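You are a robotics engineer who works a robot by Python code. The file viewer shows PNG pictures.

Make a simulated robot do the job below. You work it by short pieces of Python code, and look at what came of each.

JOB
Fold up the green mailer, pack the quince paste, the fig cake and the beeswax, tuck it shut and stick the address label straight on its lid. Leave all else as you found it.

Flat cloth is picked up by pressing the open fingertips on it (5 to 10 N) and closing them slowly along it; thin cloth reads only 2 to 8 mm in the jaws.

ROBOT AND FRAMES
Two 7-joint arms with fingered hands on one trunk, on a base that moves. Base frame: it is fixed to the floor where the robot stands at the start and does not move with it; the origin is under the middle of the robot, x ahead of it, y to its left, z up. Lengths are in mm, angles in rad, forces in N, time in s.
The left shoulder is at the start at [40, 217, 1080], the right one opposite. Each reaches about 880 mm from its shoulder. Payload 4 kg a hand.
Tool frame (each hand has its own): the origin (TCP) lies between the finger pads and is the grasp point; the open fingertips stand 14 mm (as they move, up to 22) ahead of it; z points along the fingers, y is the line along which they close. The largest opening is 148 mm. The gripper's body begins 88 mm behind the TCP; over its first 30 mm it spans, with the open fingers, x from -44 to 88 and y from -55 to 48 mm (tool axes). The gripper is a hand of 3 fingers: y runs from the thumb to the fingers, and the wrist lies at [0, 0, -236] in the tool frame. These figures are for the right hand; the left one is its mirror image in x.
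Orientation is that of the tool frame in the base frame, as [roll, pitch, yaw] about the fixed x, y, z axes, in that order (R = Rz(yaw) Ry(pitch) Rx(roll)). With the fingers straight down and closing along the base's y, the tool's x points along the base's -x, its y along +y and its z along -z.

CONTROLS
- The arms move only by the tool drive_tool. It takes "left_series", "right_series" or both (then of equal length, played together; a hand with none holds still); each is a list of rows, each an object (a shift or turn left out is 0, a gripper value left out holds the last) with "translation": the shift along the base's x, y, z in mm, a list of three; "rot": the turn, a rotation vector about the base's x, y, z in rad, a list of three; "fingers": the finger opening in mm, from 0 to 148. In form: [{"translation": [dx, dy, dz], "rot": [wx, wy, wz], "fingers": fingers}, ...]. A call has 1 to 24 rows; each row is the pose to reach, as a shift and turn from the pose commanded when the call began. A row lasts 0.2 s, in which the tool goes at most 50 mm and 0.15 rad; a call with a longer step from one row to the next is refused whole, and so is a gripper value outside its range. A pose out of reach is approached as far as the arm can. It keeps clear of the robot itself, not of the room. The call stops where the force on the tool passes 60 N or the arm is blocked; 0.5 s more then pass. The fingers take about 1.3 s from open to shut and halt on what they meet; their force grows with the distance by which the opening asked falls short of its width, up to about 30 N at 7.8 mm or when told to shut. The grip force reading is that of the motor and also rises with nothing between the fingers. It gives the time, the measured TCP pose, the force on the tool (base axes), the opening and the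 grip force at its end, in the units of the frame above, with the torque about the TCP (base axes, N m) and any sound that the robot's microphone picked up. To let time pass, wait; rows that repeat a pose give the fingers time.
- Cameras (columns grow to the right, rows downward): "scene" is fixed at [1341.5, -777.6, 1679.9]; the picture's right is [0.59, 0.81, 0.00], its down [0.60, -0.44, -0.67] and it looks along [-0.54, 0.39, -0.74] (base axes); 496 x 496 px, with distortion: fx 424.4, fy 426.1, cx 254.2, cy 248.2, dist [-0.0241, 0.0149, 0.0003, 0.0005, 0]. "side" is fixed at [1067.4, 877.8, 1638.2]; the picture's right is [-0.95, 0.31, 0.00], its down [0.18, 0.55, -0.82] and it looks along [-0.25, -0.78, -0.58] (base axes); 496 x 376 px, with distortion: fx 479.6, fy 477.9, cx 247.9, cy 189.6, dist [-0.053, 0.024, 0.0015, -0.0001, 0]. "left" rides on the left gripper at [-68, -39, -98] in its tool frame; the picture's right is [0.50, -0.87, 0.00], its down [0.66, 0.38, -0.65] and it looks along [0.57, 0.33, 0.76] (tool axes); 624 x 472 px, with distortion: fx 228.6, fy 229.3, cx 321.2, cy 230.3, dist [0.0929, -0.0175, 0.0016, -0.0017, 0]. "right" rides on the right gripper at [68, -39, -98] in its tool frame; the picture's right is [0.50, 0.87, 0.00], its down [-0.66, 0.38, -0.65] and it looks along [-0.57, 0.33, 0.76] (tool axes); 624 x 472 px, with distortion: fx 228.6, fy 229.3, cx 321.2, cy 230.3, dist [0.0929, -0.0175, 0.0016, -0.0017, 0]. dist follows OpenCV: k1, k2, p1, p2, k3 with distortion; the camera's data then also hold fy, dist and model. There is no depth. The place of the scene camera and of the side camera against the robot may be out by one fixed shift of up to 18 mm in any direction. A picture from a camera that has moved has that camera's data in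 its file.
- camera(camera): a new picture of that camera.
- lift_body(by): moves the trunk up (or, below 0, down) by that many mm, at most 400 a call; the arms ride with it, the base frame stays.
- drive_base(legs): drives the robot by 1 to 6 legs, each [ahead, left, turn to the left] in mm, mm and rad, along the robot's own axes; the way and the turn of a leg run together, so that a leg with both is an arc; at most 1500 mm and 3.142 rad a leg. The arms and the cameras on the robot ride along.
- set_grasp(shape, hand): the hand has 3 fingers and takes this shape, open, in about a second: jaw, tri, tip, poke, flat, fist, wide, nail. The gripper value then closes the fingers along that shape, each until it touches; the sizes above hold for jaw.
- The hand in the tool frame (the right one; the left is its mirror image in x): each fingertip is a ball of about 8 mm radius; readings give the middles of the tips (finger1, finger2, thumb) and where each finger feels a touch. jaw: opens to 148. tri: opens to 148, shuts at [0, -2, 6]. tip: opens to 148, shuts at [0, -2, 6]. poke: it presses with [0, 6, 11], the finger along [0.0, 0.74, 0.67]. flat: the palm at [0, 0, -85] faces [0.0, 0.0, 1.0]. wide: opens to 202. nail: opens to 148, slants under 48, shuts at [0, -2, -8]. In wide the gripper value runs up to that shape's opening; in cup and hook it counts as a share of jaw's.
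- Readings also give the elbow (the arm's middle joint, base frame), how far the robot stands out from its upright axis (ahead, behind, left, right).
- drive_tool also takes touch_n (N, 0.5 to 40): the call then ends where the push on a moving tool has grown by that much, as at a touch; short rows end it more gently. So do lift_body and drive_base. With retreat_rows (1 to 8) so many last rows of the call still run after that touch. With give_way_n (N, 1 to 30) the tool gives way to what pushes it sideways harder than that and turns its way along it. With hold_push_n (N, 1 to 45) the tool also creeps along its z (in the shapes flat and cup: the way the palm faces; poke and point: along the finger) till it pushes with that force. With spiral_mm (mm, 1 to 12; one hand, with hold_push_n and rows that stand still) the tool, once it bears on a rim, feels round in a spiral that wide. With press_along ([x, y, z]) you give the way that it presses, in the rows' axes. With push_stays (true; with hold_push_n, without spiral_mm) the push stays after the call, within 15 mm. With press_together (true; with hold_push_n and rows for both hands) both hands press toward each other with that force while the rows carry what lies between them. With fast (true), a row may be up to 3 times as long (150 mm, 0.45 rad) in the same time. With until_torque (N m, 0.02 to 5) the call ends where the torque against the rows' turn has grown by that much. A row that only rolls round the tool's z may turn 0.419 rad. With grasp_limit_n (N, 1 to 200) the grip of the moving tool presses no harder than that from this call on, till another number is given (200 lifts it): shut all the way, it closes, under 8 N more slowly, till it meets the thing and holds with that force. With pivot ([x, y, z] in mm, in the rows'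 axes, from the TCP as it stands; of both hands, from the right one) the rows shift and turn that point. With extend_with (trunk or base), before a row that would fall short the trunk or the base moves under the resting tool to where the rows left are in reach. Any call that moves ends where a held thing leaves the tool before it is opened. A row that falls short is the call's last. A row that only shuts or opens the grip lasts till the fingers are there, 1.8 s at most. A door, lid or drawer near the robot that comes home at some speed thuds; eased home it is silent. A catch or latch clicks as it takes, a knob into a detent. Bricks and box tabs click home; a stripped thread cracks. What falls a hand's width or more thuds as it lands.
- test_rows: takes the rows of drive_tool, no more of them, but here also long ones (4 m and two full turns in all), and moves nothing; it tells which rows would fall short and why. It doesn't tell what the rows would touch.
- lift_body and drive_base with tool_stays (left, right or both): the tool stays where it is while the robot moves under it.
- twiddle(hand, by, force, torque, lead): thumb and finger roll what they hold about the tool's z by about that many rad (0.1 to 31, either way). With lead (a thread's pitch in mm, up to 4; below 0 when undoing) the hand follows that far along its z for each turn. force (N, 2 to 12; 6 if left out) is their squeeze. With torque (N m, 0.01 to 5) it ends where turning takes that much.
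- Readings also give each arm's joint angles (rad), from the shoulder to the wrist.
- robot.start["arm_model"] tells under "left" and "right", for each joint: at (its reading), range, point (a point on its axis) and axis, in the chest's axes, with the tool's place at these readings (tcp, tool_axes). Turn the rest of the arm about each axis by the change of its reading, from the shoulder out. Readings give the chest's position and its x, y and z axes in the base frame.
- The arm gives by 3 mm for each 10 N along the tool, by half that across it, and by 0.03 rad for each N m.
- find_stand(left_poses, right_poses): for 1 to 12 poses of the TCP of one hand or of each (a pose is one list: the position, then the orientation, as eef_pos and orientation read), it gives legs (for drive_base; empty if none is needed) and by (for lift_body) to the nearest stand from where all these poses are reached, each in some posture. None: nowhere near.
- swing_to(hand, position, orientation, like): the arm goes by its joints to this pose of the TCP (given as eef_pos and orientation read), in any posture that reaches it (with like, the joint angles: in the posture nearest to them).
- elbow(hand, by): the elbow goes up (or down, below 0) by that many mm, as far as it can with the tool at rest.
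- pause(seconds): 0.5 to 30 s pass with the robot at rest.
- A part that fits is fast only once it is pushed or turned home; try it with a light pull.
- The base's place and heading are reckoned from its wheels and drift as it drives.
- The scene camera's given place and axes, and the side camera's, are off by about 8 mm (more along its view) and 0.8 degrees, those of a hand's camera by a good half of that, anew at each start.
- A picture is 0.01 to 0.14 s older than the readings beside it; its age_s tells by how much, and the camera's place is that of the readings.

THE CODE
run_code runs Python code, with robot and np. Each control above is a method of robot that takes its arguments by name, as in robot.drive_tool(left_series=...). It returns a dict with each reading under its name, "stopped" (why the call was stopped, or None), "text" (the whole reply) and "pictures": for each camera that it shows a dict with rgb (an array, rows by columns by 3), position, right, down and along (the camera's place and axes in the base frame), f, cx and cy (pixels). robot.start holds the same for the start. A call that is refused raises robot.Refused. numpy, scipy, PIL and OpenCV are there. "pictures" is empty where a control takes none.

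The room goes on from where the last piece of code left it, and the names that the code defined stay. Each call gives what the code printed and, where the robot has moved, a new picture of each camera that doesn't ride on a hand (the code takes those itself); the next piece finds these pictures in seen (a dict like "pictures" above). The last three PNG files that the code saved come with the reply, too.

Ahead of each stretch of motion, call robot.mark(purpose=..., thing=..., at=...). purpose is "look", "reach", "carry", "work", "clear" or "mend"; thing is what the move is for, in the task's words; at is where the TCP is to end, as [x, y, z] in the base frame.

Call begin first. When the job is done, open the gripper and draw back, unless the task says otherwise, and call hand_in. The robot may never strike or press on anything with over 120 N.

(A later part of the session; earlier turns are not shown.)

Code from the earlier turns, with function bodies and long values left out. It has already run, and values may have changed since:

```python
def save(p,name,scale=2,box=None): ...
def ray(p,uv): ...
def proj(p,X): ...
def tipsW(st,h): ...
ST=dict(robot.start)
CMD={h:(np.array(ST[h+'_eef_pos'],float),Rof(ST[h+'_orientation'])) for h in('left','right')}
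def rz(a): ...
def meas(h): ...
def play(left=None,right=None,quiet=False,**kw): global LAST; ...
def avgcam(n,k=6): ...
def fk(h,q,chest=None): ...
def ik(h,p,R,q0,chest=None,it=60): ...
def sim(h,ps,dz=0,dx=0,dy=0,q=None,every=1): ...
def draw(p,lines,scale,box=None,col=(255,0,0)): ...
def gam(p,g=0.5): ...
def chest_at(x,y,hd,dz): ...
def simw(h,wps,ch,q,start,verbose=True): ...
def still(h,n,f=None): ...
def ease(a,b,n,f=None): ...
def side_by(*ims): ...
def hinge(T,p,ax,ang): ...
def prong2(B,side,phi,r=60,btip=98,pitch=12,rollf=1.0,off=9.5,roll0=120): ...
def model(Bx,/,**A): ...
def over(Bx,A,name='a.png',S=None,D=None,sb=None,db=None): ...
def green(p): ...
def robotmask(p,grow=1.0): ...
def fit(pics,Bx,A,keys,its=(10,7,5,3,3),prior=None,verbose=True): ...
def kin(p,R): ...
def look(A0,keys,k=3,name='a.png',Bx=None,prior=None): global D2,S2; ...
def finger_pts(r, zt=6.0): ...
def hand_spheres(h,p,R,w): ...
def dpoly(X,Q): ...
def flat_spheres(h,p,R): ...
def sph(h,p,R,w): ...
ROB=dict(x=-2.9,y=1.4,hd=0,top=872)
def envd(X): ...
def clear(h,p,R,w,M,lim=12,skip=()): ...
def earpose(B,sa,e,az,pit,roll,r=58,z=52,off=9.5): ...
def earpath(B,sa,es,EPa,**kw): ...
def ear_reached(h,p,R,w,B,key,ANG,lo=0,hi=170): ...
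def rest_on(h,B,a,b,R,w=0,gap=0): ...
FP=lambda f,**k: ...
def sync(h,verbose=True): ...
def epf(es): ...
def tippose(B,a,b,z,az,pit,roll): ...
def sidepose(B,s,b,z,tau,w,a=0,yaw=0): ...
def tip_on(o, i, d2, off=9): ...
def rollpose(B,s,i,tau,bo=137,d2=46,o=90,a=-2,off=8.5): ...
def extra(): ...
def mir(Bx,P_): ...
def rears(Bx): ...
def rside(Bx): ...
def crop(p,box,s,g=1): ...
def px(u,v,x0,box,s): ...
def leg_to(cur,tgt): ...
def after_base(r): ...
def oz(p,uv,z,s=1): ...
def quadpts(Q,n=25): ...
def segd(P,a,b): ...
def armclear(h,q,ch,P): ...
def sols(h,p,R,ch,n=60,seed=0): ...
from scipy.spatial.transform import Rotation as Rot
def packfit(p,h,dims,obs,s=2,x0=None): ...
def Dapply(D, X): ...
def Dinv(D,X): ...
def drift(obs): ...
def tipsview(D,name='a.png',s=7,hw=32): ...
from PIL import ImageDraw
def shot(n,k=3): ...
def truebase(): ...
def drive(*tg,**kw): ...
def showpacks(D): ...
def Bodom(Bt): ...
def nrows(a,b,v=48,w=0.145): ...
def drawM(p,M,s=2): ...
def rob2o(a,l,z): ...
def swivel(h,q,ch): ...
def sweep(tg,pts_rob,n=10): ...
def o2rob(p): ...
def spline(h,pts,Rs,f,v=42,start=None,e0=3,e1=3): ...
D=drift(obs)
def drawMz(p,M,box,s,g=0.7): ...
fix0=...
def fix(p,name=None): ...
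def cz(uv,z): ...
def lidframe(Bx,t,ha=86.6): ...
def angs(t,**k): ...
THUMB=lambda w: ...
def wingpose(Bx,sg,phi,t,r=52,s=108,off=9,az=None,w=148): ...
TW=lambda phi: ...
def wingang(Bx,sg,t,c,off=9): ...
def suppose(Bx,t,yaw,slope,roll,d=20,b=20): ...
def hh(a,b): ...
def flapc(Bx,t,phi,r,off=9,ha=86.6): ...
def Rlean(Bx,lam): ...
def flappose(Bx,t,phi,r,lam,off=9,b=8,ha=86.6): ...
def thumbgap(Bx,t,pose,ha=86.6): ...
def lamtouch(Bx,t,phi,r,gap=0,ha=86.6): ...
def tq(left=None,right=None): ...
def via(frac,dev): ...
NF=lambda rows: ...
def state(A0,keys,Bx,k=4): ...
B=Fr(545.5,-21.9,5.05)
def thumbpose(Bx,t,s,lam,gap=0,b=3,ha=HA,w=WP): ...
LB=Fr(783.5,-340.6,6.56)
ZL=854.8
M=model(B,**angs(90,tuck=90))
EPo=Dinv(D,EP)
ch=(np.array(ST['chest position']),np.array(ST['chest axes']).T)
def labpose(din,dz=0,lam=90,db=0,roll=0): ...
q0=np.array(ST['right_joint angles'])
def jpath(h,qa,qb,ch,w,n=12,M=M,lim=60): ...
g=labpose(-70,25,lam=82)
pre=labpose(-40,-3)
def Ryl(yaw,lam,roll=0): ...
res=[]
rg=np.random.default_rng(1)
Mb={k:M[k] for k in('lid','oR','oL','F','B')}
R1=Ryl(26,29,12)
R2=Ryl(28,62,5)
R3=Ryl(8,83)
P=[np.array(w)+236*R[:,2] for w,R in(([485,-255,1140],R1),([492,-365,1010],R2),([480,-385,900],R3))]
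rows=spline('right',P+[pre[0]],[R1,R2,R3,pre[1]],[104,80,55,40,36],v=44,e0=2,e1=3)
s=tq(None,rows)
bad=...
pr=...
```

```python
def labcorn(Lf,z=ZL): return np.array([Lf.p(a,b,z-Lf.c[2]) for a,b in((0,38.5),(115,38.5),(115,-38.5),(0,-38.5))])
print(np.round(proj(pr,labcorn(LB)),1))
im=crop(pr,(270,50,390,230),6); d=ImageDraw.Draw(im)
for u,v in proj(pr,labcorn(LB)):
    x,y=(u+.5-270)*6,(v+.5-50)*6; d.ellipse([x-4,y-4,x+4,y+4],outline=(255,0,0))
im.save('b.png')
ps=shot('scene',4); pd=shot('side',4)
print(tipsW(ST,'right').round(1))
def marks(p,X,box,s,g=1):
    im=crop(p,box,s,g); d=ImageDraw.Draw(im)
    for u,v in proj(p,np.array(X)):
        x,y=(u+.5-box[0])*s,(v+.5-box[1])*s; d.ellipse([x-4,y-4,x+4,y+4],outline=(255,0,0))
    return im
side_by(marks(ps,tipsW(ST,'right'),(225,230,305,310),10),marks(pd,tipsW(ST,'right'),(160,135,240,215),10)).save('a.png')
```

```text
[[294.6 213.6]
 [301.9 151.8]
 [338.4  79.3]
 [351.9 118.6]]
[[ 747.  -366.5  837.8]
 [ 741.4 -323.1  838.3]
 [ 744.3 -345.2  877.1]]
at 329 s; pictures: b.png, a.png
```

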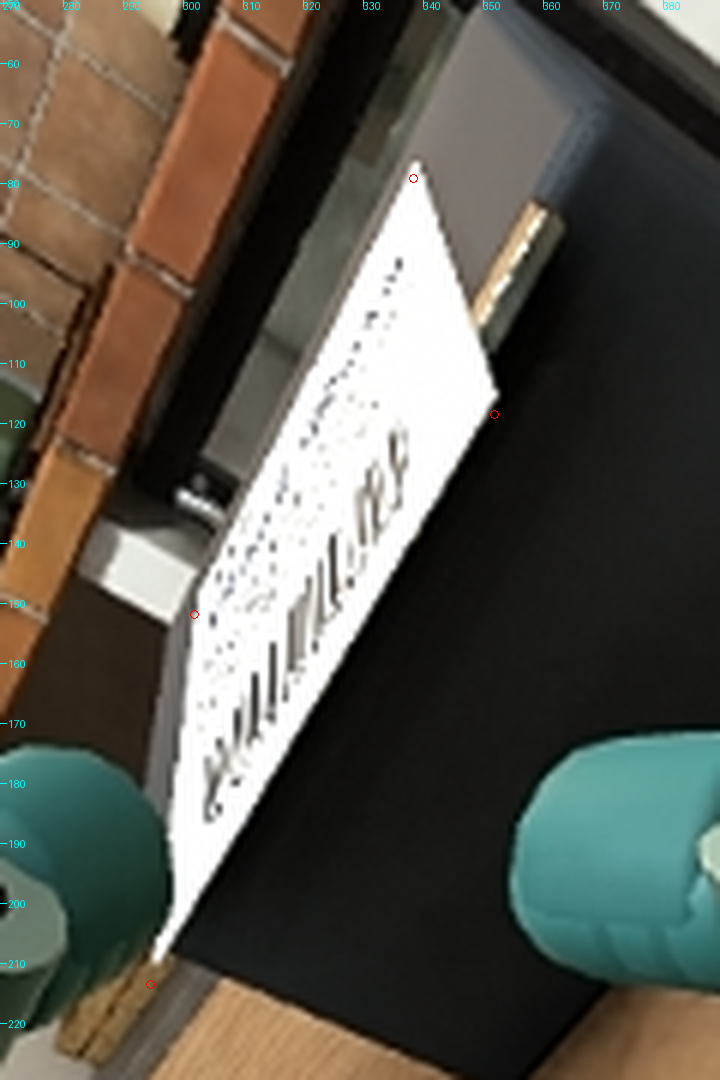

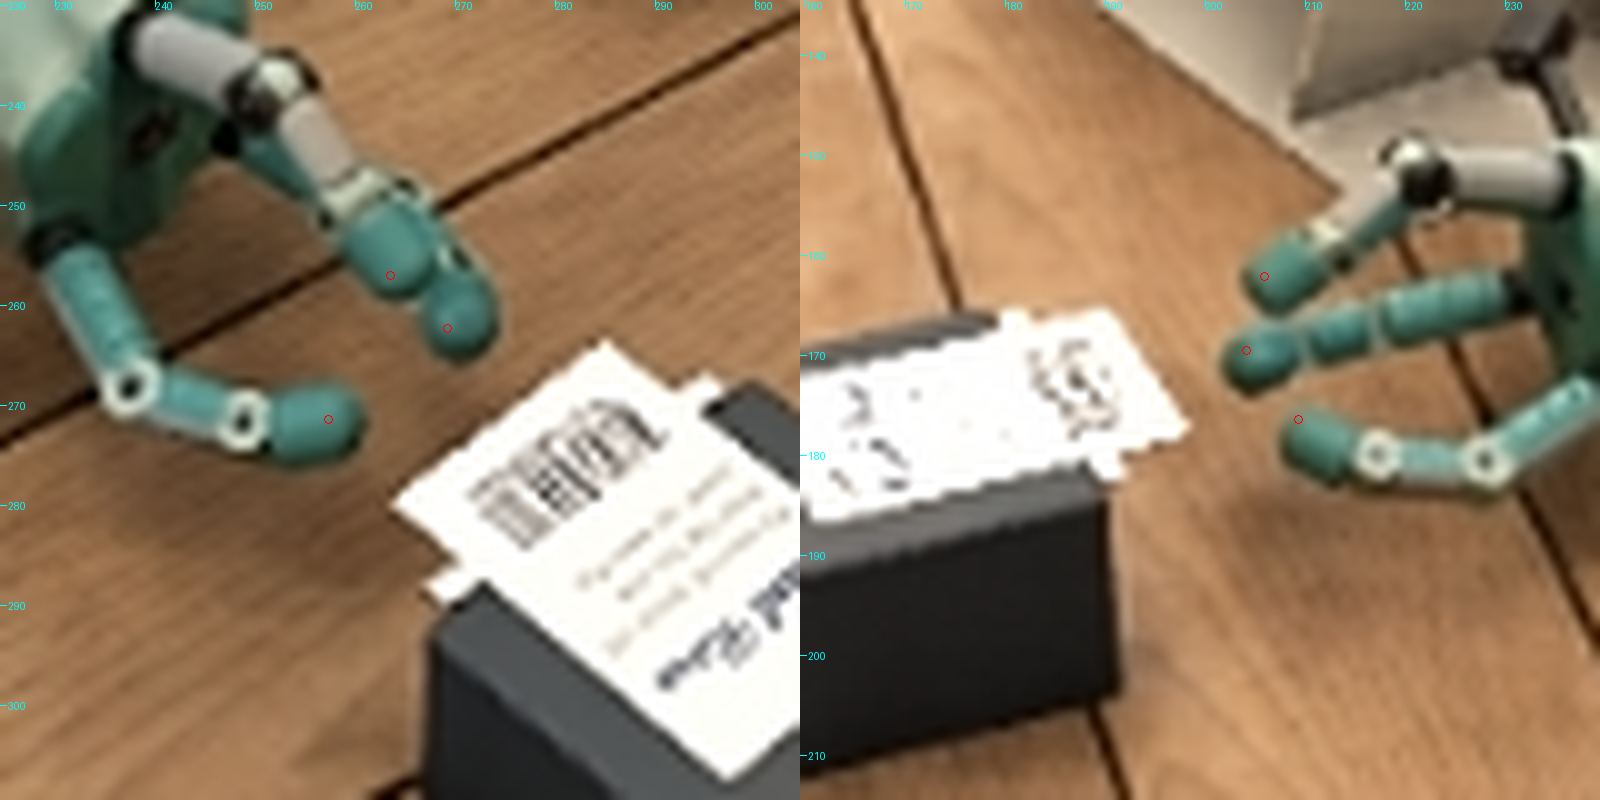

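```python
g=labpose(12.5,0.3,db=-1)
rows=[(*labpose(d,dz,db=-1),w) for d,dz,w in((-30,-2.5,36),(-14,-2,34),(0,-1.5,32),(8,-1,28),(12.5,-0.3,22))]
s=tq(None,rows+[(*g,0)]); print(s)
assert 'fall short' not in s
robot.mark(purpose='reach',thing='address label',at=g[0].round().tolist())
r=play(right=rows)
if not r['stopped']:
    pr1=shot('right',1)
    r=play(right=[(*g,0)]*3,grasp_limit_n=15)
print(ST['right_joint angles'],ST['right_elbow'],ST['right_fingertips'])
pr=shot('right'); side_by(crop(pr1,(220,30,440,300),4),crop(pr,(220,30,440,300),4)).save('b.png')
ps=shot('scene',3); pd=shot('side',3)
side_by(crop(ps,(235,235,335,335),8),crop(pd,(135,130,235,230),8)).save('a.png')
```

```text
every row is in reach
t 330.2 stopped: None
  right pos [789.1, -342.0, 852.9] ori [-1.582, -0.004, -1.45] F [0.4, -0.7, 0.5] T [0.04, -0.03, -0.01] w 19.4 g 0.0
  > right_touch: [-, -, [0.5, -3.9, 1.5]]
t 332.6 stopped: None
  right pos [789.9, -341.2, 853.1] ori [-1.583, -0.005, -1.449] F [0.0, -0.2, -0.8] T [-0.02, 0.02, -0.01] w 1.4 g 15.2
  > right_touch: [-, -, [-0.1, -3.6, 4.8]]
[0.386, 0.356, -0.227, 1.176, -2.826, -0.063, 0.122] [277.2, -388.5, 900.8] [[2.7, 1.9, 5.4], [-7.1, 2.9, 5.2], [-0.3, -9.4, 5.4]]
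at 333 s; pictures: scene, side, b.png, a.png
```

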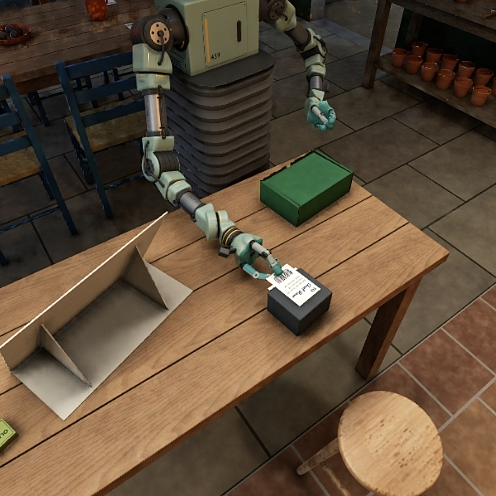

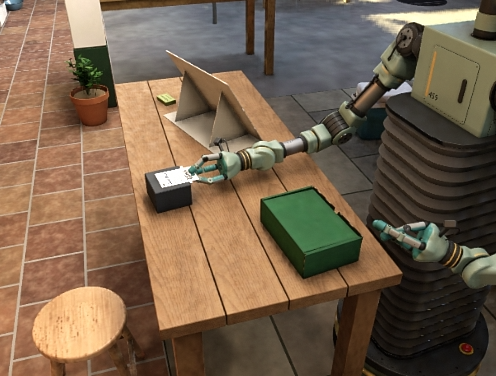

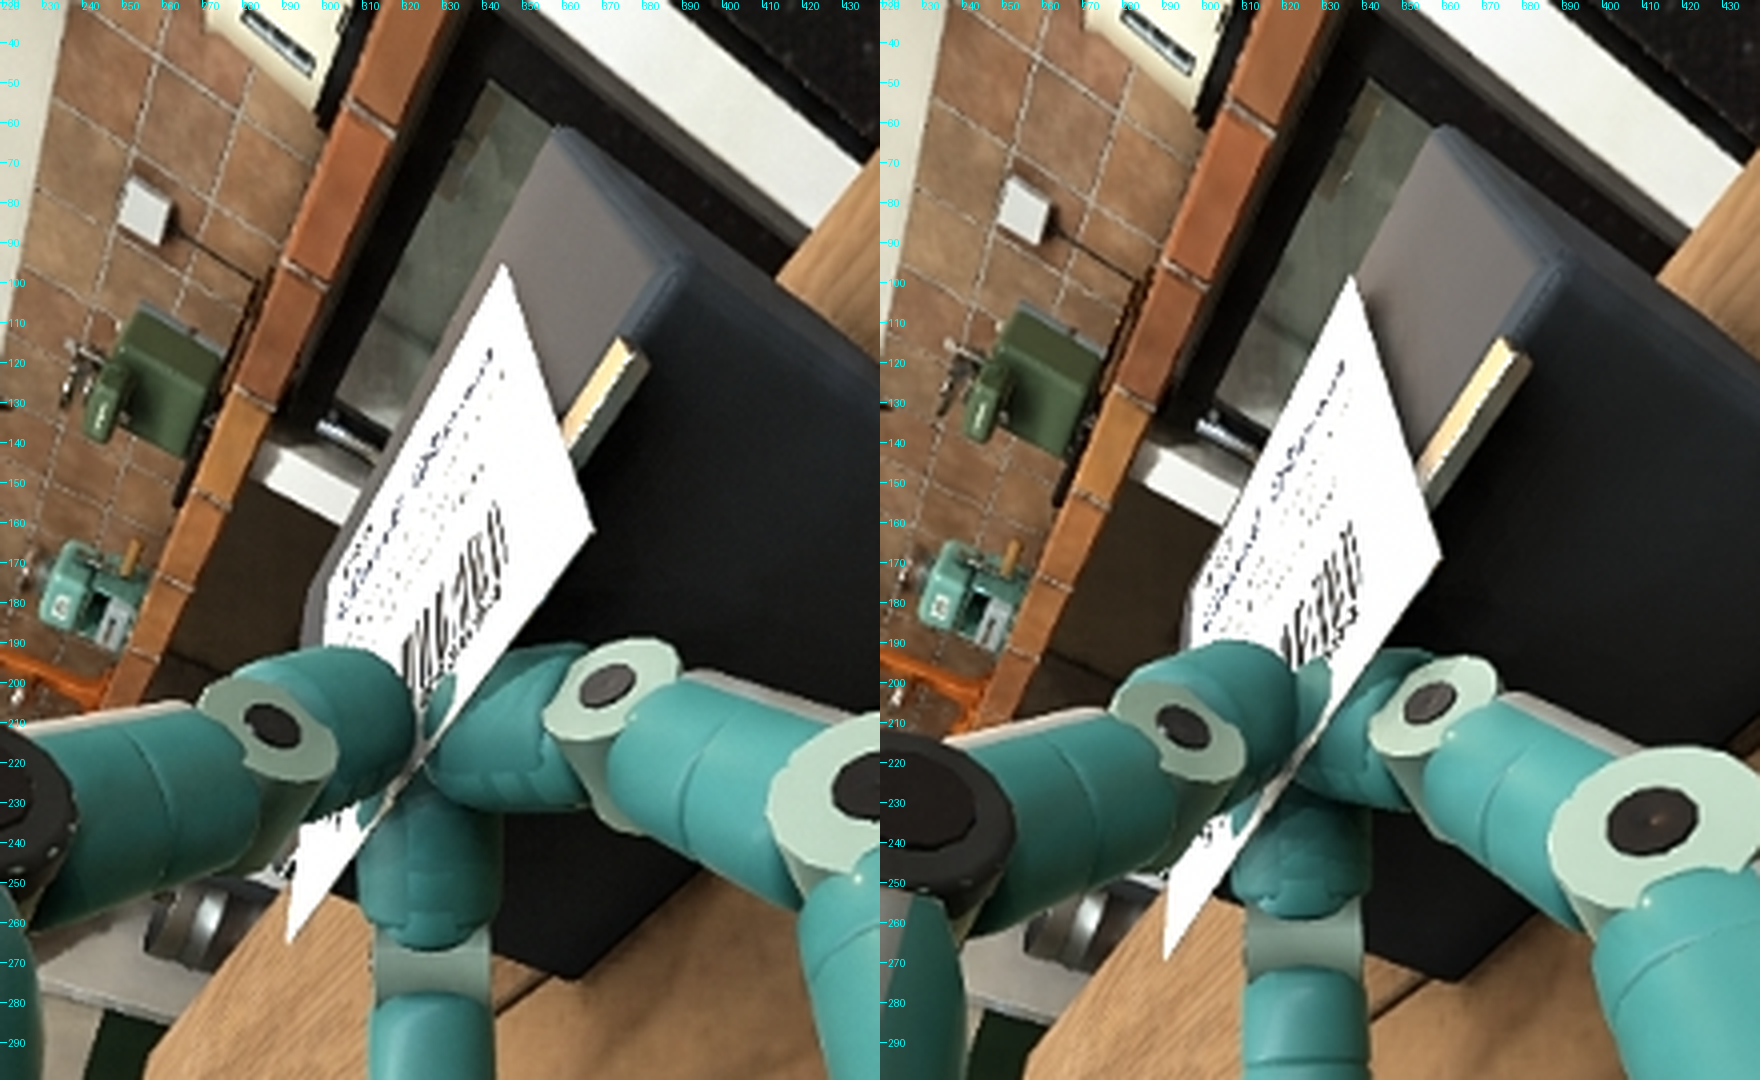

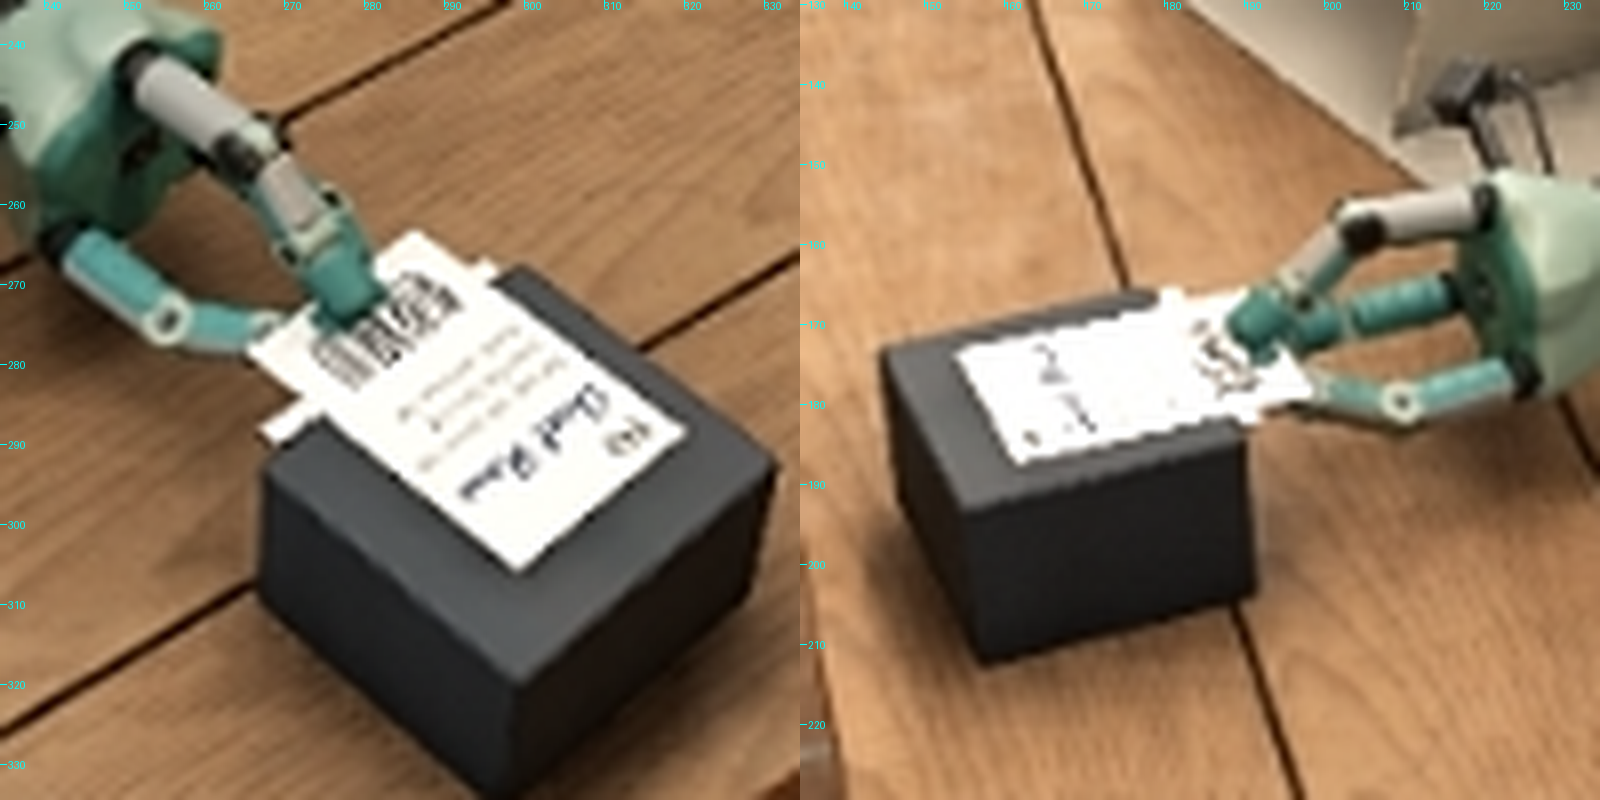

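```python
p0,R0=CMD['right']; a_=LB.R[:,0]; b_=LB.R[:,1]
rows=[(p0-d*a_+[0,0,z]+l*b_,R0,0) for d,z,l in((1,3,0),(4,10,0),(10,22,1),(18,40,4),(26,60,9),(32,76,15),(35,84,19))]
s=tq(None,rows); print(s)
assert 'fall short' not in s
robot.mark(purpose='carry',thing='address label',at=rows[-1][0].round().tolist())
r=play(right=rows,touch_n=6)
print(ST['right_joint angles'],ST['right_elbow'],ST['right_fingertips'])
pr=shot('right'); crop(pr,(220,30,440,300),4).save('b.png')
ps=shot('scene',3); pd=shot('side',3)
side_by(crop(ps,(225,205,345,340),7),crop(pd,(135,110,255,230),7)).save('a.png')
```

```text
every row is in reach
t 336.9 stopped: None
  right pos [751.7, -325.9, 938.9] ori [-1.585, -0.006, -1.449] F [0.1, 0.5, 0.4] T [0.02, 0.01, 0.01] w 0.8 g 15.4
  > right_touch: [-, -, [0.2, -4.4, 5.8]]
[0.274, 0.213, 0.063, 1.637, -2.73, 0.44, -0.421] [245.1, -346.6, 877.7] [[2.7, 1.9, 5.4], [-7.1, 2.9, 5.2], [-0.3, -9.4, 5.4]]
at 337 s; pictures: scene, side, b.png, a.png
```

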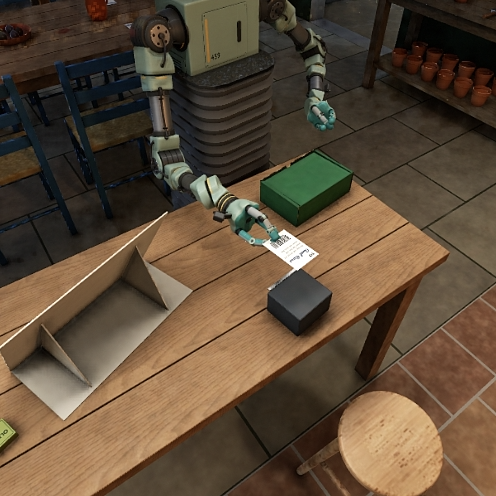

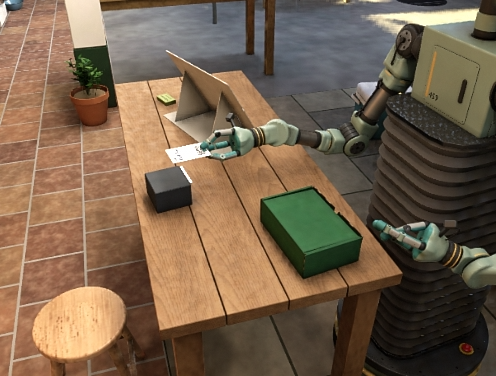

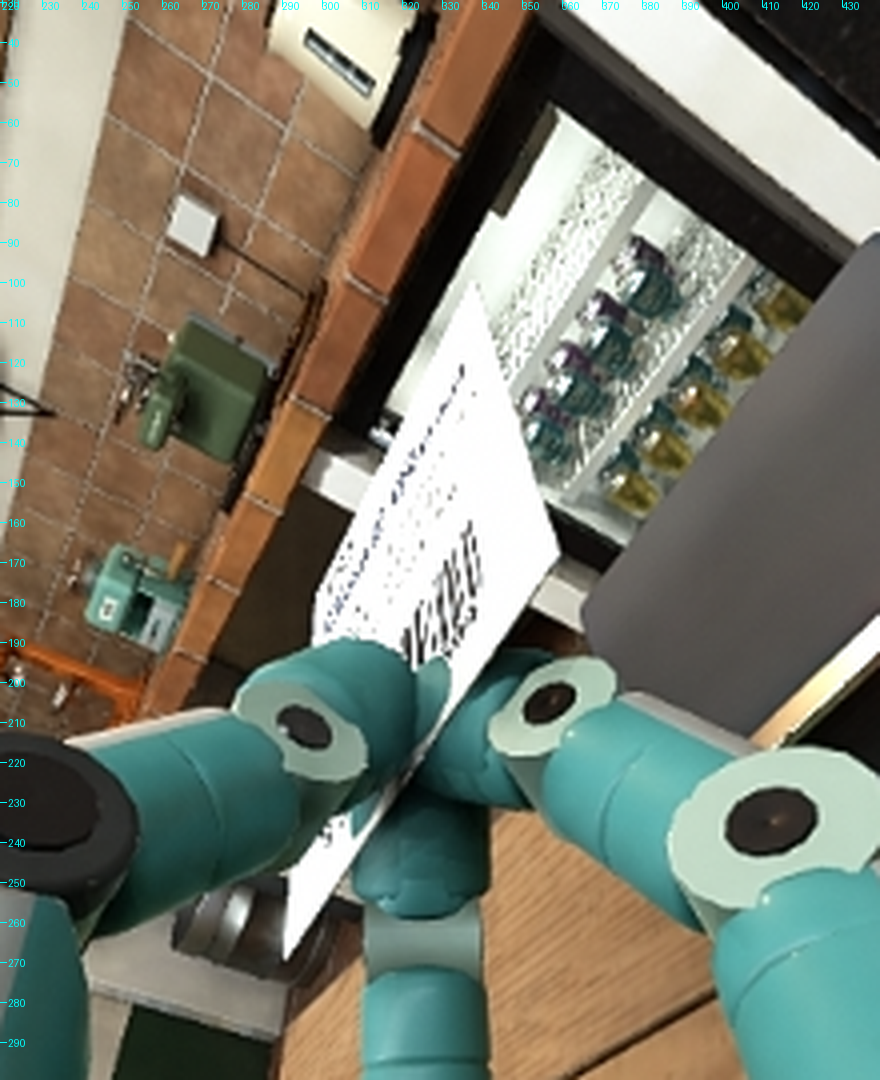

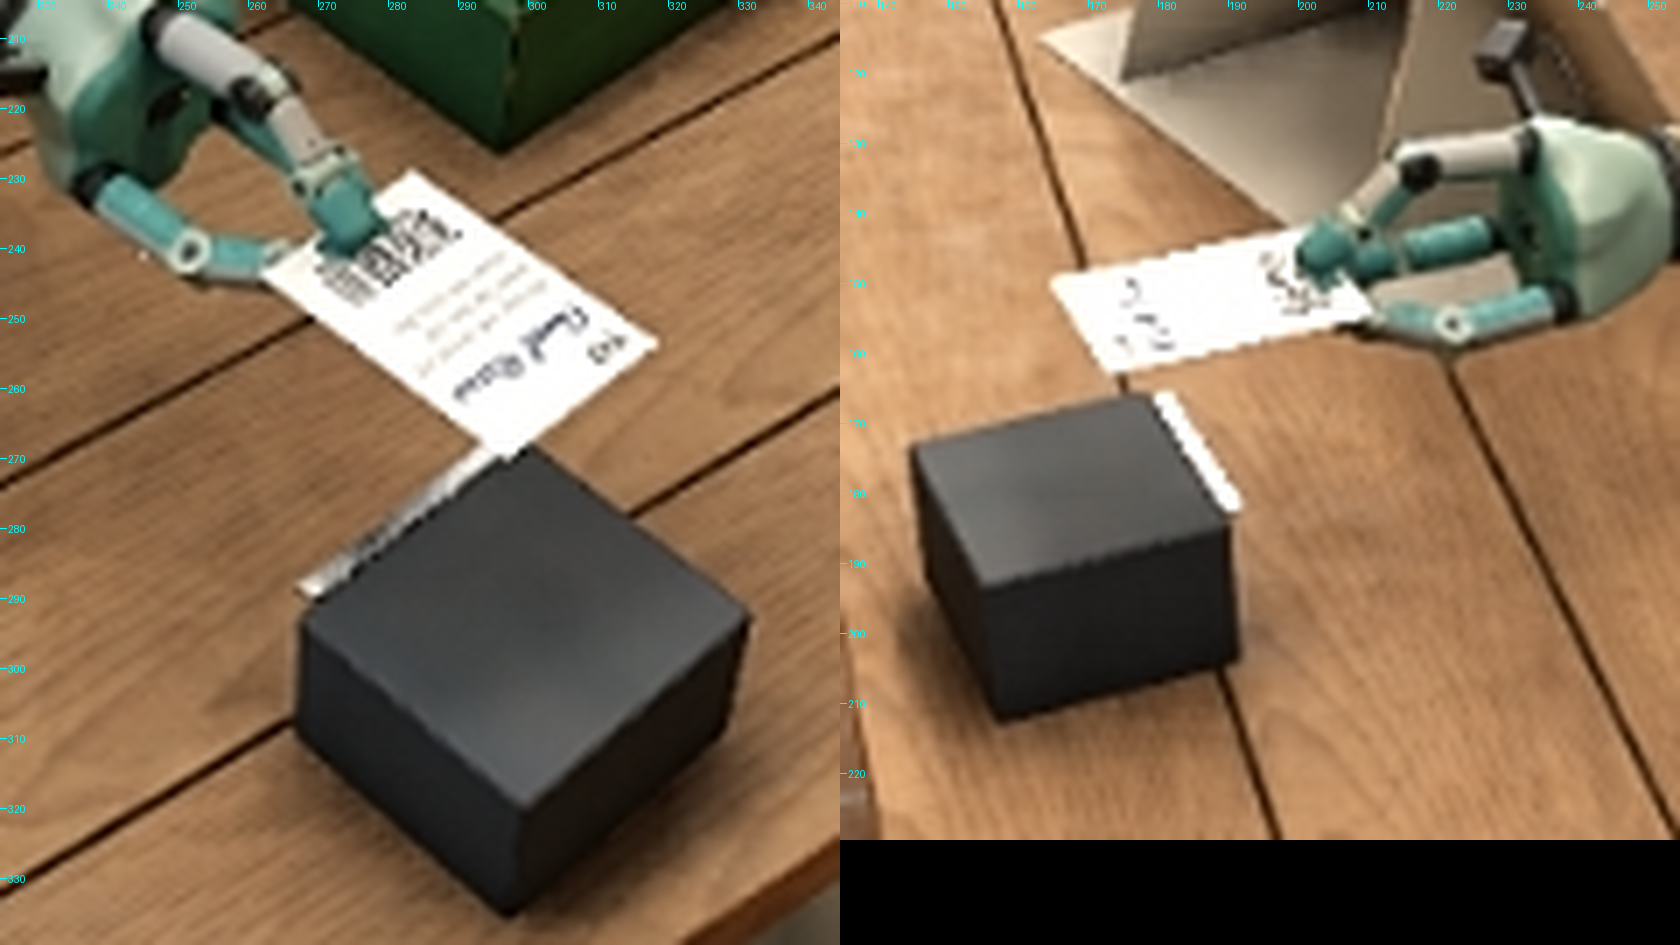

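```python
from scipy.optimize import least_squares
def labfit(obs,x0=None,W=77.,L=115.):
    p,R=meas('right')
    C=np.array([(-W/2,0,0),(-W/2,0,L),(W/2,0,L),(W/2,0,0)])   # tool: -x is left
    def pts(x): return C@Rot.from_rotvec(np.radians(x[3:6])).as_matrix().T+x[:3]
    def f(x): return np.concatenate([wt*(np.ravel(proj(pic,(p+pts(x)@R.T)[i:i+1]))-uv) for pic,i,uv,wt in obs])
    s=least_squares(f,x0 if x0 is not None else [0,-3,-6,0,0,0.])
    print('label in tool',s.x.round(1),'res',s.fun.round(1)); return s.x,pts(s.x)
oS=[(ps,0,(283,228.7),1),(ps,1,(318.8,253.5),1),(ps,2,(296.6,270.5),1),(ps,3,(261,244),1)]
oD=[(pd,0,(211.5,154.7),1),(pd,1,(173.2,162.8),1),(pd,2,(164.2,149),1)]
oR=[(pr,0,(291,269.8),1),(pr,2,(339,99),1),(pr,3,(360,167.2),1),(pr,1,(298.3,178),.5)]
x1,_=labfit(oS+oD); x2,_=labfit(oR); x3,LT=labfit(oS+oD+oR)
print(LT.round(1))
ts_=fix0(avgcam('scene',1),'scene')
for uv in [(129,232),(166,208),(25,268),(55,228)]: print(uv,np.round(oz(ts_,uv,0,False) if False else (lambda d:np.array(ts_['position'])-d*ts_['position'][2]/d[2])(ray(ts_,[uv])[0])))
print(truebase(),ST['stands out'])
```

```text
label in tool [-5.1 -0.4 -5.2  2.1 -0.2 -1.6] res [-0.   0.2 -0.4 -0.2 -0.  -0.4 -0.  -0.1 -0.3 -0.1 -0.6  0.1  0.1  0.5]
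label in tool [-4.5 -3.8 -2.3  1.4  0.2 -1.6] res [-0.2 -0.1 -0.2 -0.   0.1  0.   0.6  0.2]
label in tool [-4.1 -4.  -3.2  1.3  0.1 -1.8] res [ 0.4 -0.1  0.1  0.1  0.2 -0.2  0.3 -0.5 -1.1 -1.1 -1.5 -0.5 -0.7 -0.2 -0.1  0.9 -0.1 -0.   0.3 -0.2  0.7  0.4]
[[-42.6  -2.8  -3.2]
 [-42.5  -5.3 111.8]
 [ 34.4  -7.7 111.7]
 [ 34.3  -5.2  -3.3]]
(129, 232) [-392. -338.    0.]
(166, 208) [-443.  -76.    0.]
(25, 268) [-475. -886.    0.]
(55, 228) [-670. -660.    0.]
[np.float64(119.09281195856923), np.float64(-49.747702106020355), np.float64(0.04980490885990887)] [691.0, 276.0, 577.0, 401.0]
at 337 s; pictures: none, as the robot has not moved
```

```python
XL=np.array([-4.4,-3.4,-3.4,1.5,0.1,-1.7])
RLt=Rot.from_rotvec(np.radians(XL[3:])).as_matrix()
AC=3.5; ZF=80.0
def labplace(Bx,al,dz=0,da=0,db=0,XL=XL):
    # label frame: x right, y down(normal), z along; far edge middle at a=AC+57.5
    RL=Rlean(Bx,90-al); Pf=Bx.p(AC+57.5+da,db,ZF+dz); Pn=Pf-115*RL[:,2]
    R=RL@Rot.from_rotvec(np.radians(XL[3:])).as_matrix().T; return Pn-R@XL[:3],R
def pinpose(Bx,a,lam,z,w=40,b=0):
    R=Rlean(Bx,lam); return Bx.p(a,b,z)-R@np.array([0,4+w/4,6.]),R,w
gp=labplace(B,17); print(gp[0],gp[0]-236*gp[1][:,2])
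def colclear(h,q,ch,x,y,hd):
    pts=fk(h,q,ch)[2]; X=np.r_[np.linspace(pts[3],pts[5],8),np.linspace(pts[2],pts[3],5)[2:]]
    old=dict(ROB); ROB.update(x=x,y=y,hd=hd); d=envd(X)['column'].min()-52; ROB.update(old); return d
for (x,y,hd) in [(-53,-14,0),(-73,-14,0),(-73,40,0),(-73,40,-10),(-73,100,-15),(-60,140,-20),(-73,-40,-10)]:
    c=chest_at(x,y,hd,134); out=[]
    S_=sols('right',gp[0],gp[1],c,30)
    best=max([(round(colclear('right',q,c,x,y,hd)),round(swivel('right',q,c)),q.round(2).tolist()) for q in S_ if q[5]>0 and q[4]<0] or [None])
    ds=[]
    for lam in (10,20,30):
        lp=pinpose(B,50,lam,92); w=lp[0]-236*lp[1][:,2]; sh=fk('left',np.zeros(7),c)[2][1]; ds.append(round(np.linalg.norm(w-sh)))
    print((x,y,hd),best,'left wrist dist',ds)
```

```text
[499.198 -30.298 890.895] [276.305 -50.5   965.772]
(-53, -14, 0) None left wrist dist [624, 589, 559]
(-73, -14, 0) None left wrist dist [643, 608, 577]
(-73, 40, 0) None left wrist dist [664, 630, 600]
(-73, 40, -10) None left wrist dist [626, 592, 563]
(-73, 100, -15) None left wrist dist [634, 603, 576]
(-60, 140, -20) None left wrist dist [626, 596, 571]
(-73, -40, -10) None left wrist dist [596, 560, 529]
at 337 s; pictures: none, as the robot has not moved
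```

```python
for (x,y,hd) in [(-53,-14,0),(-73,40,-10),(-60,140,-20)]:
    c=chest_at(x,y,hd,134); print((x,y,hd))
    S_=sols('right',gp[0],gp[1],c,50)
    for q in S_[::max(1,len(S_)//10)]:
        print('  ',q.round(2),'el',fk('right',q,c)[2][3].round(),'sw',round(swivel('right',q,c)),'col',round(colclear('right',q,c,x,y,hd)))
```

```text
(-53, -14, 0)
   [ 1.37  0.18 -2.23  1.95  0.62 -2.05 -0.24] el [ 345. -272. 1121.] sw 22 col 47
   [ 0.9   0.36 -1.63  1.95  0.22 -1.85 -0.94] el [ 268. -329.  992.] sw -17 col 45
   [ 0.31  0.15 -0.86  1.95 -0.18 -1.37 -1.85] el [ 122. -263.  870.] sw -66 col -19
   [-0.02 -0.37 -0.27  1.95 -0.19 -0.88 -2.86] el [ 16. -90. 873.] sw -64 col -133
   [-0.02 -0.37 -0.27  1.95 -0.19 -0.88 -2.86] el [ 16. -90. 873.] sw -64 col -133
   [ 1.02  0.34 -1.78  1.95  2.22  1.92  1.13] el [ 291. -324. 1021.] sw -8 col 47
   [ 0.96  0.35 -1.71  1.95  2.2   1.89  1.08] el [ 281. -327. 1008.] sw -12 col 46
   [ 0.51  0.28 -1.13  1.95  2.16  1.57  0.71] el [ 180. -306.  906.] sw -47 col 13
   [ 0.15 -0.02 -0.61  1.95  2.26  1.17  0.29] el [  71. -204.  854.] sw -85 col -64
   [ 0.   -0.31 -0.33  1.95  2.44  0.93 -0.09] el [  22. -110.  866.] sw -69 col -118
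(-73, 40, -10)
   [ 1.42  0.14 -2.27  1.85  0.42 -1.72 -0.39] el [ 282. -269. 1139.] sw 27 col 77
   [ 1.04  0.32 -1.75  1.85  0.18 -1.58 -0.98] el [ 220. -317. 1027.] sw -8 col 74
   [ 0.95  0.33 -1.63  1.85  0.13 -1.54 -1.1 ] el [ 204. -317. 1004.] sw -15 col 70
   [ 0.41  0.15 -0.9   1.85 -0.08 -1.2  -1.95] el [  89. -241.  885.] sw -61 col 4
   [ 0.08 -0.33 -0.3   1.85  0.01 -0.9  -2.96] el [ 14. -67. 872.] sw -70 col -116
   [ 0.08 -0.33 -0.29  1.85  0.01 -0.9  -2.97] el [ 13. -64. 873.] sw -70 col -118
   [ 1.07  0.31 -1.79  1.85  2.39  1.59  1.26] el [ 226. -316. 1037.] sw -5 col 76
   [ 1.01  0.32 -1.71  1.85  2.38  1.57  1.2 ] el [ 215. -318. 1020.] sw -10 col 73
   [ 0.51  0.22 -1.04  1.85  2.38  1.28  0.67] el [ 112. -268.  903.] sw -51 col 24
   [ 0.33  0.09 -0.78  1.85  2.43  1.14  0.41] el [  70. -215.  873.] sw -70 col -14
   [ 0.07 -0.36 -0.27  1.85  2.7   0.89 -0.35] el [ 12. -56. 875.] sw -67 col -125
(-60, 140, -20)
   [ 1.46  0.21 -2.32  1.84  0.16 -1.44 -0.49] el [ 226. -252. 1152.] sw 31 col 98
   [ 1.3   0.32 -2.08  1.84  0.1  -1.36 -0.77] el [ 196. -279. 1104.] sw 15 col 98
   [ 1.18  0.37 -1.91  1.84  0.07 -1.3  -0.95] el [ 174. -288. 1071.] sw 5 col 96
   [ 0.45  0.25 -0.89  1.84  0.08 -1.   -2.13] el [  51. -201.  897.] sw -55 col 37
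   [ 0.18 -0.14 -0.36  1.84  0.3  -0.95 -2.97] el [ 17. -53. 862.] sw -86 col -63
   [ 0.18 -0.14 -0.36  1.84  0.3  -0.95 -2.97] el [ 17. -52. 862.] sw -86 col -63
   [ 0.12 -0.34 -0.16  1.84  0.41 -0.98  2.97] el [ 20.  14. 875.] sw -69 col -110
   [ 0.12 -0.35 -0.15  1.84  0.41 -0.98  2.95] el [ 21.  17. 876.] sw -68 col -113
   [ 0.12 -0.37 -0.13  1.84  0.42 -0.99  2.92] el [ 22.  25. 878.] sw -66 col -119
   [ 1.18  0.37 -1.91  1.84  2.48  1.3   1.46] el [ 174. -288. 1071.] sw 5 col 96
   [ 0.96  0.41 -1.61  1.84  2.51  1.21  1.2 ] el [ 136. -287. 1013.] sw -12 col 87
   [ 0.6   0.34 -1.11  1.84  2.61  1.06  0.74] el [  76. -242.  929.] sw -40 col 60
   [ 0.51  0.29 -0.98  1.84  2.66  1.03  0.59] el [  61. -219.  909.] sw -49 col 49
   [ 0.27  0.04 -0.57  1.84  2.83  0.95  0.02] el [  25. -119.  866.] sw -78 col -16
at 337 s; pictures: none, as the robot has not moved
```

```python
NB=(-73,25,-8)
cN=chest_at(*NB,134)
q0=np.array(ST['right_joint angles'])
old=dict(ROB); ROB.update(x=NB[0],y=NB[1],hd=NB[2])
def jpath2(h,qa,qb,c,n=10):
    for u in np.linspace(0,1,n+1):
        q=qa*(1-u)+qb*u; p,R,pts,_=fk(h,q,c); Lc=p+LT@R.T
        print(round(u,2),p.round(),'z',R[:,2].round(2),'y',R[:,1].round(2),'wr',pts[5].round(),'el',pts[3].round(),'labz',Lc[:,2].min().round(),clear(h,p,R,0,Mb,40),'col',round(colclear(h,q,c,*NB)),armclear(h,q,c,EPo))
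hov=labplace(B,17,dz=40)
for qg in ([1.0,0.33,-1.7,1.85,0.16,-1.56,-1.0],[0.7,0.28,-1.3,1.85,0.03,-1.4,-1.5]):
    q1,e1,e2=ik('right',hov[0],hov[1],qg,cN); print(q1.round(2)); jpath2('right',q0,q1,cN)
ROB.update(old)
```

```text
[ 1.03  0.33 -1.63  1.94  0.28 -1.69 -1.05]
0.0 [ 556. -365.  945.] z [ 1.   -0.07 -0.01] y [-0.01 -0.01 -1.  ] wr [ 321. -348.  946.] el [  56. -291.  877.] labz 947.0 {} col 70 [468, 255, 159]
0.1 [ 574. -280. 1033.] z [0.97 0.09 0.25] y [ 0.24  0.06 -0.97] wr [ 347. -302.  975.] el [  81. -293.  887.] labz 1035.0 {} col 70 [449, 276, 215]
0.2 [ 569. -213. 1105.] z [0.88 0.18 0.44] y [ 0.41  0.19 -0.89] wr [ 362. -256. 1000.] el [ 105. -296.  899.] labz 1105.0 {} col 70 [431, 306, 271]
0.3 [ 556. -163. 1156.] z [0.79 0.2  0.57] y [ 0.49  0.34 -0.8 ] wr [ 369. -211. 1020.] el [ 126. -298.  912.] labz 1152.0 {} col 70 [416, 342, 322]
0.4 [ 545. -126. 1183.] z [0.76 0.18 0.63] y [ 0.49  0.47 -0.73] wr [ 367. -169. 1035.] el [ 146. -301.  926.] labz 1176.0 {} col 71 [403, 379, 364]
0.5 [ 542.  -94. 1187.] z [0.78 0.16 0.61] y [ 0.44  0.56 -0.71] wr [ 359. -132. 1044.] el [ 164. -304.  941.] labz 1176.0 {} col 72 [392, 394, 398]
0.6 [ 545.  -64. 1168.] z [0.84 0.15 0.52] y [ 0.34  0.59 -0.73] wr [ 347. -100. 1046.] el [ 181. -307.  957.] labz 1155.0 {} col 73 [381, 386, 426]
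0.7 [ 547.  -36. 1127.] z [0.92 0.17 0.36] y [ 0.21  0.56 -0.8 ] wr [ 331.  -75. 1042.] el [ 196. -311.  974.] labz 1114.0 {} col 76 [372, 377, 449]
0.8 [ 542.  -16. 1069.] z [0.97 0.18 0.15] y [ 0.05  0.46 -0.89] wr [ 313.  -59. 1034.] el [ 210. -315.  992.] labz 1058.0 {} col 80 [364, 369, 467]
0.9 [ 526.  -12. 1000.] z [ 0.98  0.16 -0.09] y [-0.13  0.27 -0.95] wr [ 294.  -50. 1021.] el [ 221. -320. 1010.] labz 988.0 {} col 80 [357, 362, 478]
1.0 [499. -30. 931.] z [ 0.94  0.09 -0.32] y [-0.32  0.   -0.95] wr [ 277.  -50. 1006.] el [ 232. -325. 1029.] labz 902.0 {} col 72 [352, 357, 475]
[ 0.7   0.28 -1.22  1.94  0.12 -1.54 -1.51]
0.0 [ 556. -365.  945.] z [ 1.   -0.07 -0.01] y [-0.01 -0.01 -1.  ] wr [ 321. -348.  946.] el [  56. -291.  877.] labz 947.0 {} col 70 [468, 255, 159]
0.1 [ 567. -299. 1014.] z [0.98 0.05 0.21] y [ 0.21  0.02 -0.98] wr [ 337. -312.  964.] el [  71. -292.  882.] labz 1017.0 {} col 69 [457, 273, 205]
0.2 [ 563. -248. 1073.] z [0.91 0.12 0.4 ] y [ 0.39  0.09 -0.92] wr [ 348. -275.  980.] el [  85. -292.  888.] labz 1075.0 {} col 69 [447, 297, 247]
0.3 [ 553. -212. 1116.] z [0.85 0.11 0.52] y [ 0.49  0.19 -0.85] wr [ 353. -238.  993.] el [  98. -293.  894.] labz 1115.0 {} col 69 [437, 324, 283]
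0.4 [ 545. -187. 1140.] z [0.81 0.07 0.58] y [ 0.54  0.28 -0.79] wr [ 353. -203. 1004.] el [ 110. -293.  901.] labz 1135.0 {} col 69 [429, 354, 313]
0.5 [ 544. -166. 1144.] z [0.83 0.02 0.56] y [ 0.52  0.36 -0.78] wr [ 349. -170. 1012.] el [ 122. -294.  908.] labz 1137.0 {} col 69 [421, 386, 339]
0.6 [ 547. -143. 1130.] z [ 0.88 -0.02  0.48] y [ 0.45  0.4  -0.8 ] wr [ 340. -139. 1016.] el [ 133. -295.  915.] labz 1120.0 {} col 69 [414, 408, 362]
0.7 [ 550. -115. 1097.] z [ 0.94 -0.02  0.34] y [ 0.32  0.4  -0.86] wr [ 328. -111. 1018.] el [ 143. -296.  922.] labz 1087.0 {} col 69 [408, 412, 387]
0.8 [ 546.  -84. 1050.] z [0.99 0.01 0.14] y [ 0.13  0.34 -0.93] wr [ 313.  -86. 1017.] el [ 153. -298.  930.] labz 1043.0 {} col 65 [401, 406, 416]
0.9 [530. -54. 993.] z [ 1.    0.05 -0.08] y [-0.09  0.21 -0.97] wr [ 296.  -66. 1012.] el [ 162. -300.  938.] labz 984.0 {} col 58 [395, 400, 447]
1.0 [499. -30. 931.] z [ 0.94  0.09 -0.32] y [-0.32  0.   -0.95] wr [ 277.  -50. 1006.] el [ 170. -302.  946.] labz 902.0 {} col 48 [390, 395, 475]
at 337 s; pictures: none, as the robot has not moved
```

```python
cx,cy,chd=ST['robot x, y, heading']; chd=np.degrees(chd)
def toCur(x,NB=NB):   # pose seen from the new stand -> same relative pose at the present stand
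    Q=rz(chd-NB[2]); return np.array([cx,cy,0])+Q@(x[0]-[NB[0],NB[1],0]),Q@x[1],x[2]
def toNew(x,NB=NB):
    Q=rz(NB[2]-chd); return np.array([NB[0],NB[1],0])+Q@(x[0]-[cx,cy,0]),Q@x[1]
st=toNew(CMD['right']); print(st[0])
res=[]; rg=np.random.default_rng(2)
for i in range(150):
    y1=rg.uniform(-15,40); l1=rg.uniform(90,125); r1=rg.uniform(-50,30)
    y2=rg.uniform(-15,40); l2=rg.uniform(80,120); r2=rg.uniform(-50,30)
    R1=Ryl(y1,l1,r1); R2=Ryl(y2,l2,r2)
    w1=np.array([rg.uniform(320,400),rg.uniform(-320,-250),rg.uniform(880,980)]); w2=np.array([rg.uniform(300,380),rg.uniform(-200,-120),rg.uniform(940,1010)])
    P=[w+236*R[:,2] for w,R in((w1,R1),(w2,R2))]
    rows=spline('right',P+[hov[0]],[R1,R2,hov[1]],0,v=44,start=st,e0=2,e1=2)
    if len(rows)>24: continue
    try: s=tq(None,[toCur(x) for x in rows])
    except Exception as e: s='fall short '+str(e)
    ok='fall short' not in s
    res.append((ok,rows))
    if ok or i<4: print(i,len(rows),np.round([y1,l1,r1,y2,l2,r2]),w1.round(),w2.round(),s[:200])
print(sum(r[0] for r in res),len(res))
print(tq(None,[toCur(x) for x in spline('right',[hov[0]],[hov[1]],0,start=st)]))
```

```text
[ 552.26 -362.17  936.3 ]
0 13 [ -1. 100.  15. -10. 104.   8.] [ 335. -316.  907.] [ 353. -155.  951.] right hand would fall short: row 6, 7, 8, 9, 10, 11, 12, 13 (row 6: the arm would meet the robot's body; short by 20.0 mm and 0.035 rad; another posture of the arm reaches the last pose; with extend_w
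1 20 [  9. 113. -16.  20. 119.   5.] [ 351. -307.  915.] [ 341. -129.  994.] right hand would fall short: row 13, 14, 15, 16, 17, 18, 19, 20 (row 13: the arm would meet the robot's body; short by 10.0 mm and 0.14 rad; another posture of the arm reaches the last pose; with exte
2 22 [  2. 122. -12.  23.  84. -42.] [ 336. -258.  948.] [ 368. -148.  968.] right hand would fall short: row 15, 16, 17, 18, 19, 20, 21, 22 (row 15: the arm would meet the robot's body; short by 4.0 mm and 0.105 rad; another posture of the arm reaches the last pose; with exte
3 17 [ 13. 111.  19.   9. 116.  -1.] [ 386. -285.  949.] [ 327. -158.  955.] every row is in reach
25 18 [  6. 104.   8.  18. 117.  24.] [ 359. -274.  934.] [ 325. -164.  990.] every row is in reach
30 18 [ 33.  97.  14.  19. 106.   5.] [ 380. -258.  972.] [ 320. -187. 1003.] every row is in reach
33 19 [ 14. 101.  30.   2. 109.  -0.] [ 375. -313.  934.] [ 380. -155.  954.] every row is in reach
48 21 [ 33. 106.  15.  -9. 108.  10.] [ 337. -312.  972.] [ 371. -191.  981.] every row is in reach
54 17 [ 15. 114.   3.  -6. 117.  18.] [ 332. -280.  933.] [ 325. -170.  958.] every row is in reach
70 19 [ 36.  94.   9.   4.  94. -13.] [ 357. -265.  910.] [ 337. -165.  984.] every row is in reach
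72 19 [ 21. 104.  19.  -4. 113.  14.] [ 362. -295.  949.] [ 331. -167.  959.] every row is in reach
87 24 [ 29. 112.  29.  31. 118.  -9.] [ 382. -250.  881.] [ 338. -140.  956.] every row is in reach
89 19 [ -1. 120.  -9. -14. 117.  29.] [ 399. -301.  930.] [ 357. -191.  970.] every row is in reach
97 22 [ 38. 117.  -8.  19. 112.  27.] [ 392. -253.  920.] [ 301. -189.  967.] every row is in reach
101 19 [ -7.  98.  26.  -9. 107. -20.] [ 379. -310.  891.] [ 344. -179.  995.] every row is in reach
110 23 [ 13.  94. -38.  39. 113. -21.] [ 322. -301.  935.] [ 377. -198.  990.] every row is in reach
117 16 [ 13. 121.   9.  -1. 100.  18.] [ 391. -268.  913.] [ 374. -169.  991.] every row is in reach
118 23 [ 29. 114. -46.  -3. 111.   2.] [ 388. -271.  949.] [ 370. -126.  960.] every row is in reach
131 20 [ 34. 104.   2.  14. 112.  29.] [ 320. -259.  903.] [ 317. -144.  957.] every row is in reach
145 23 [ 35. 124.   2. -12.  96. -10.] [ 339. -317.  954.] [ 362. -186.  941.] every row is in reach
148 20 [ 33.  97.  11.  23. 120.   3.] [ 394. -258.  916.] [ 344. -192.  955.] every row is in reach
18 130
right hand would fall short: row 4, 5, 6, 7, 8, 9, 10, 11, 12 (row 4: the arm would meet the robot's body; short by 36.0 mm and 0.035 rad; another posture of the arm reaches the last pose; with extend_with the robot looks for a place from which the rows are in
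at 337 s; pictures: scene, side
```

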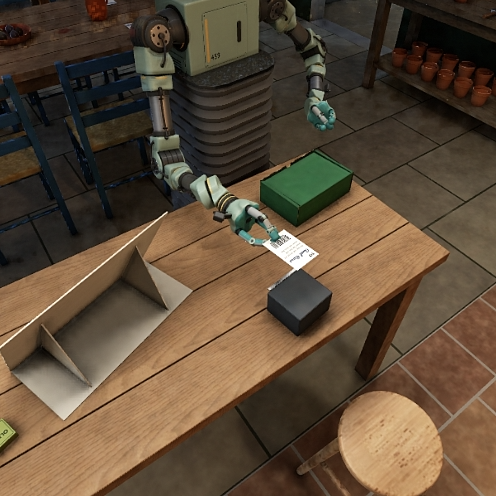

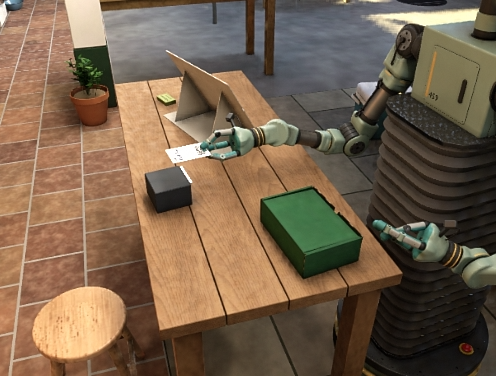

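```python
X1=x1.copy()
robot.mark(purpose='carry',thing='address label',at=st[0].round().tolist())
r=drive((-20,39,-8))
print(ST['right_joint angles'],ST['left_joint angles'])
tS=fix0(avgcam('scene',4),'scene'); tD=fix0(avgcam('side',4),'side')
p,R=meas('right')
def labpts(x,W=77.,L=115.): return np.array([(-W/2,0,0),(-W/2,0,L),(W/2,0,L),(W/2,0,0)])@Rot.from_rotvec(np.radians(x[3:6])).as_matrix().T+x[:3]
Lo=p+labpts(X1)@R.T; Lt=Dapply(D,Lo)
uS=proj(tS,Lt).mean(0).astype(int); uD=proj(tD,Lt).mean(0).astype(int)
print(proj(tS,Lt).round(1),proj(tD,Lt).round(1))
side_by(marks(tS,Lt,(uS[0]-45,uS[1]-45,uS[0]+45,uS[1]+45),10),marks(tD,Lt,(uD[0]-45,uD[1]-45,uD[0]+45,uD[1]+45),10)).save('a.png')
```

```text
legs [[-143.151, 82.537, -0.189]]
t 339.1 stopped None base -72.3 26.8 -8.9 chest [-70.9, 28.7, 1209.0]
  left [331.1, 154.6, 939.6] [-1.096, 0.775, -2.087] w 142.0 g 0.1 F [0.2, 0.9, 0.3] elbow [11.3, 518.0, 973.7]
  right [546.4, -369.2, 938.2] [-1.583, -0.004, -1.653] w 0.8 g 14.7 F [-0.1, 0.2, -0.2] elbow [43.5, -287.1, 874.1]
true base (old drift) [-19.  41.] -8.9
[0.276, 0.213, 0.063, 1.635, -2.728, 0.438, -0.419] [-0.222, 0.915, -0.606, 2.012, -2.306, -0.754, -0.714]
[[224.8 194.2]
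 [247.  218.5]
 [220.5 229.2]
 [199.3 203.6]] [[270.6 137.7]
 [233.5 141.3]
 [228.3 128.9]
 [264.  125.6]]
at 339 s; pictures: scene, side, a.png
```

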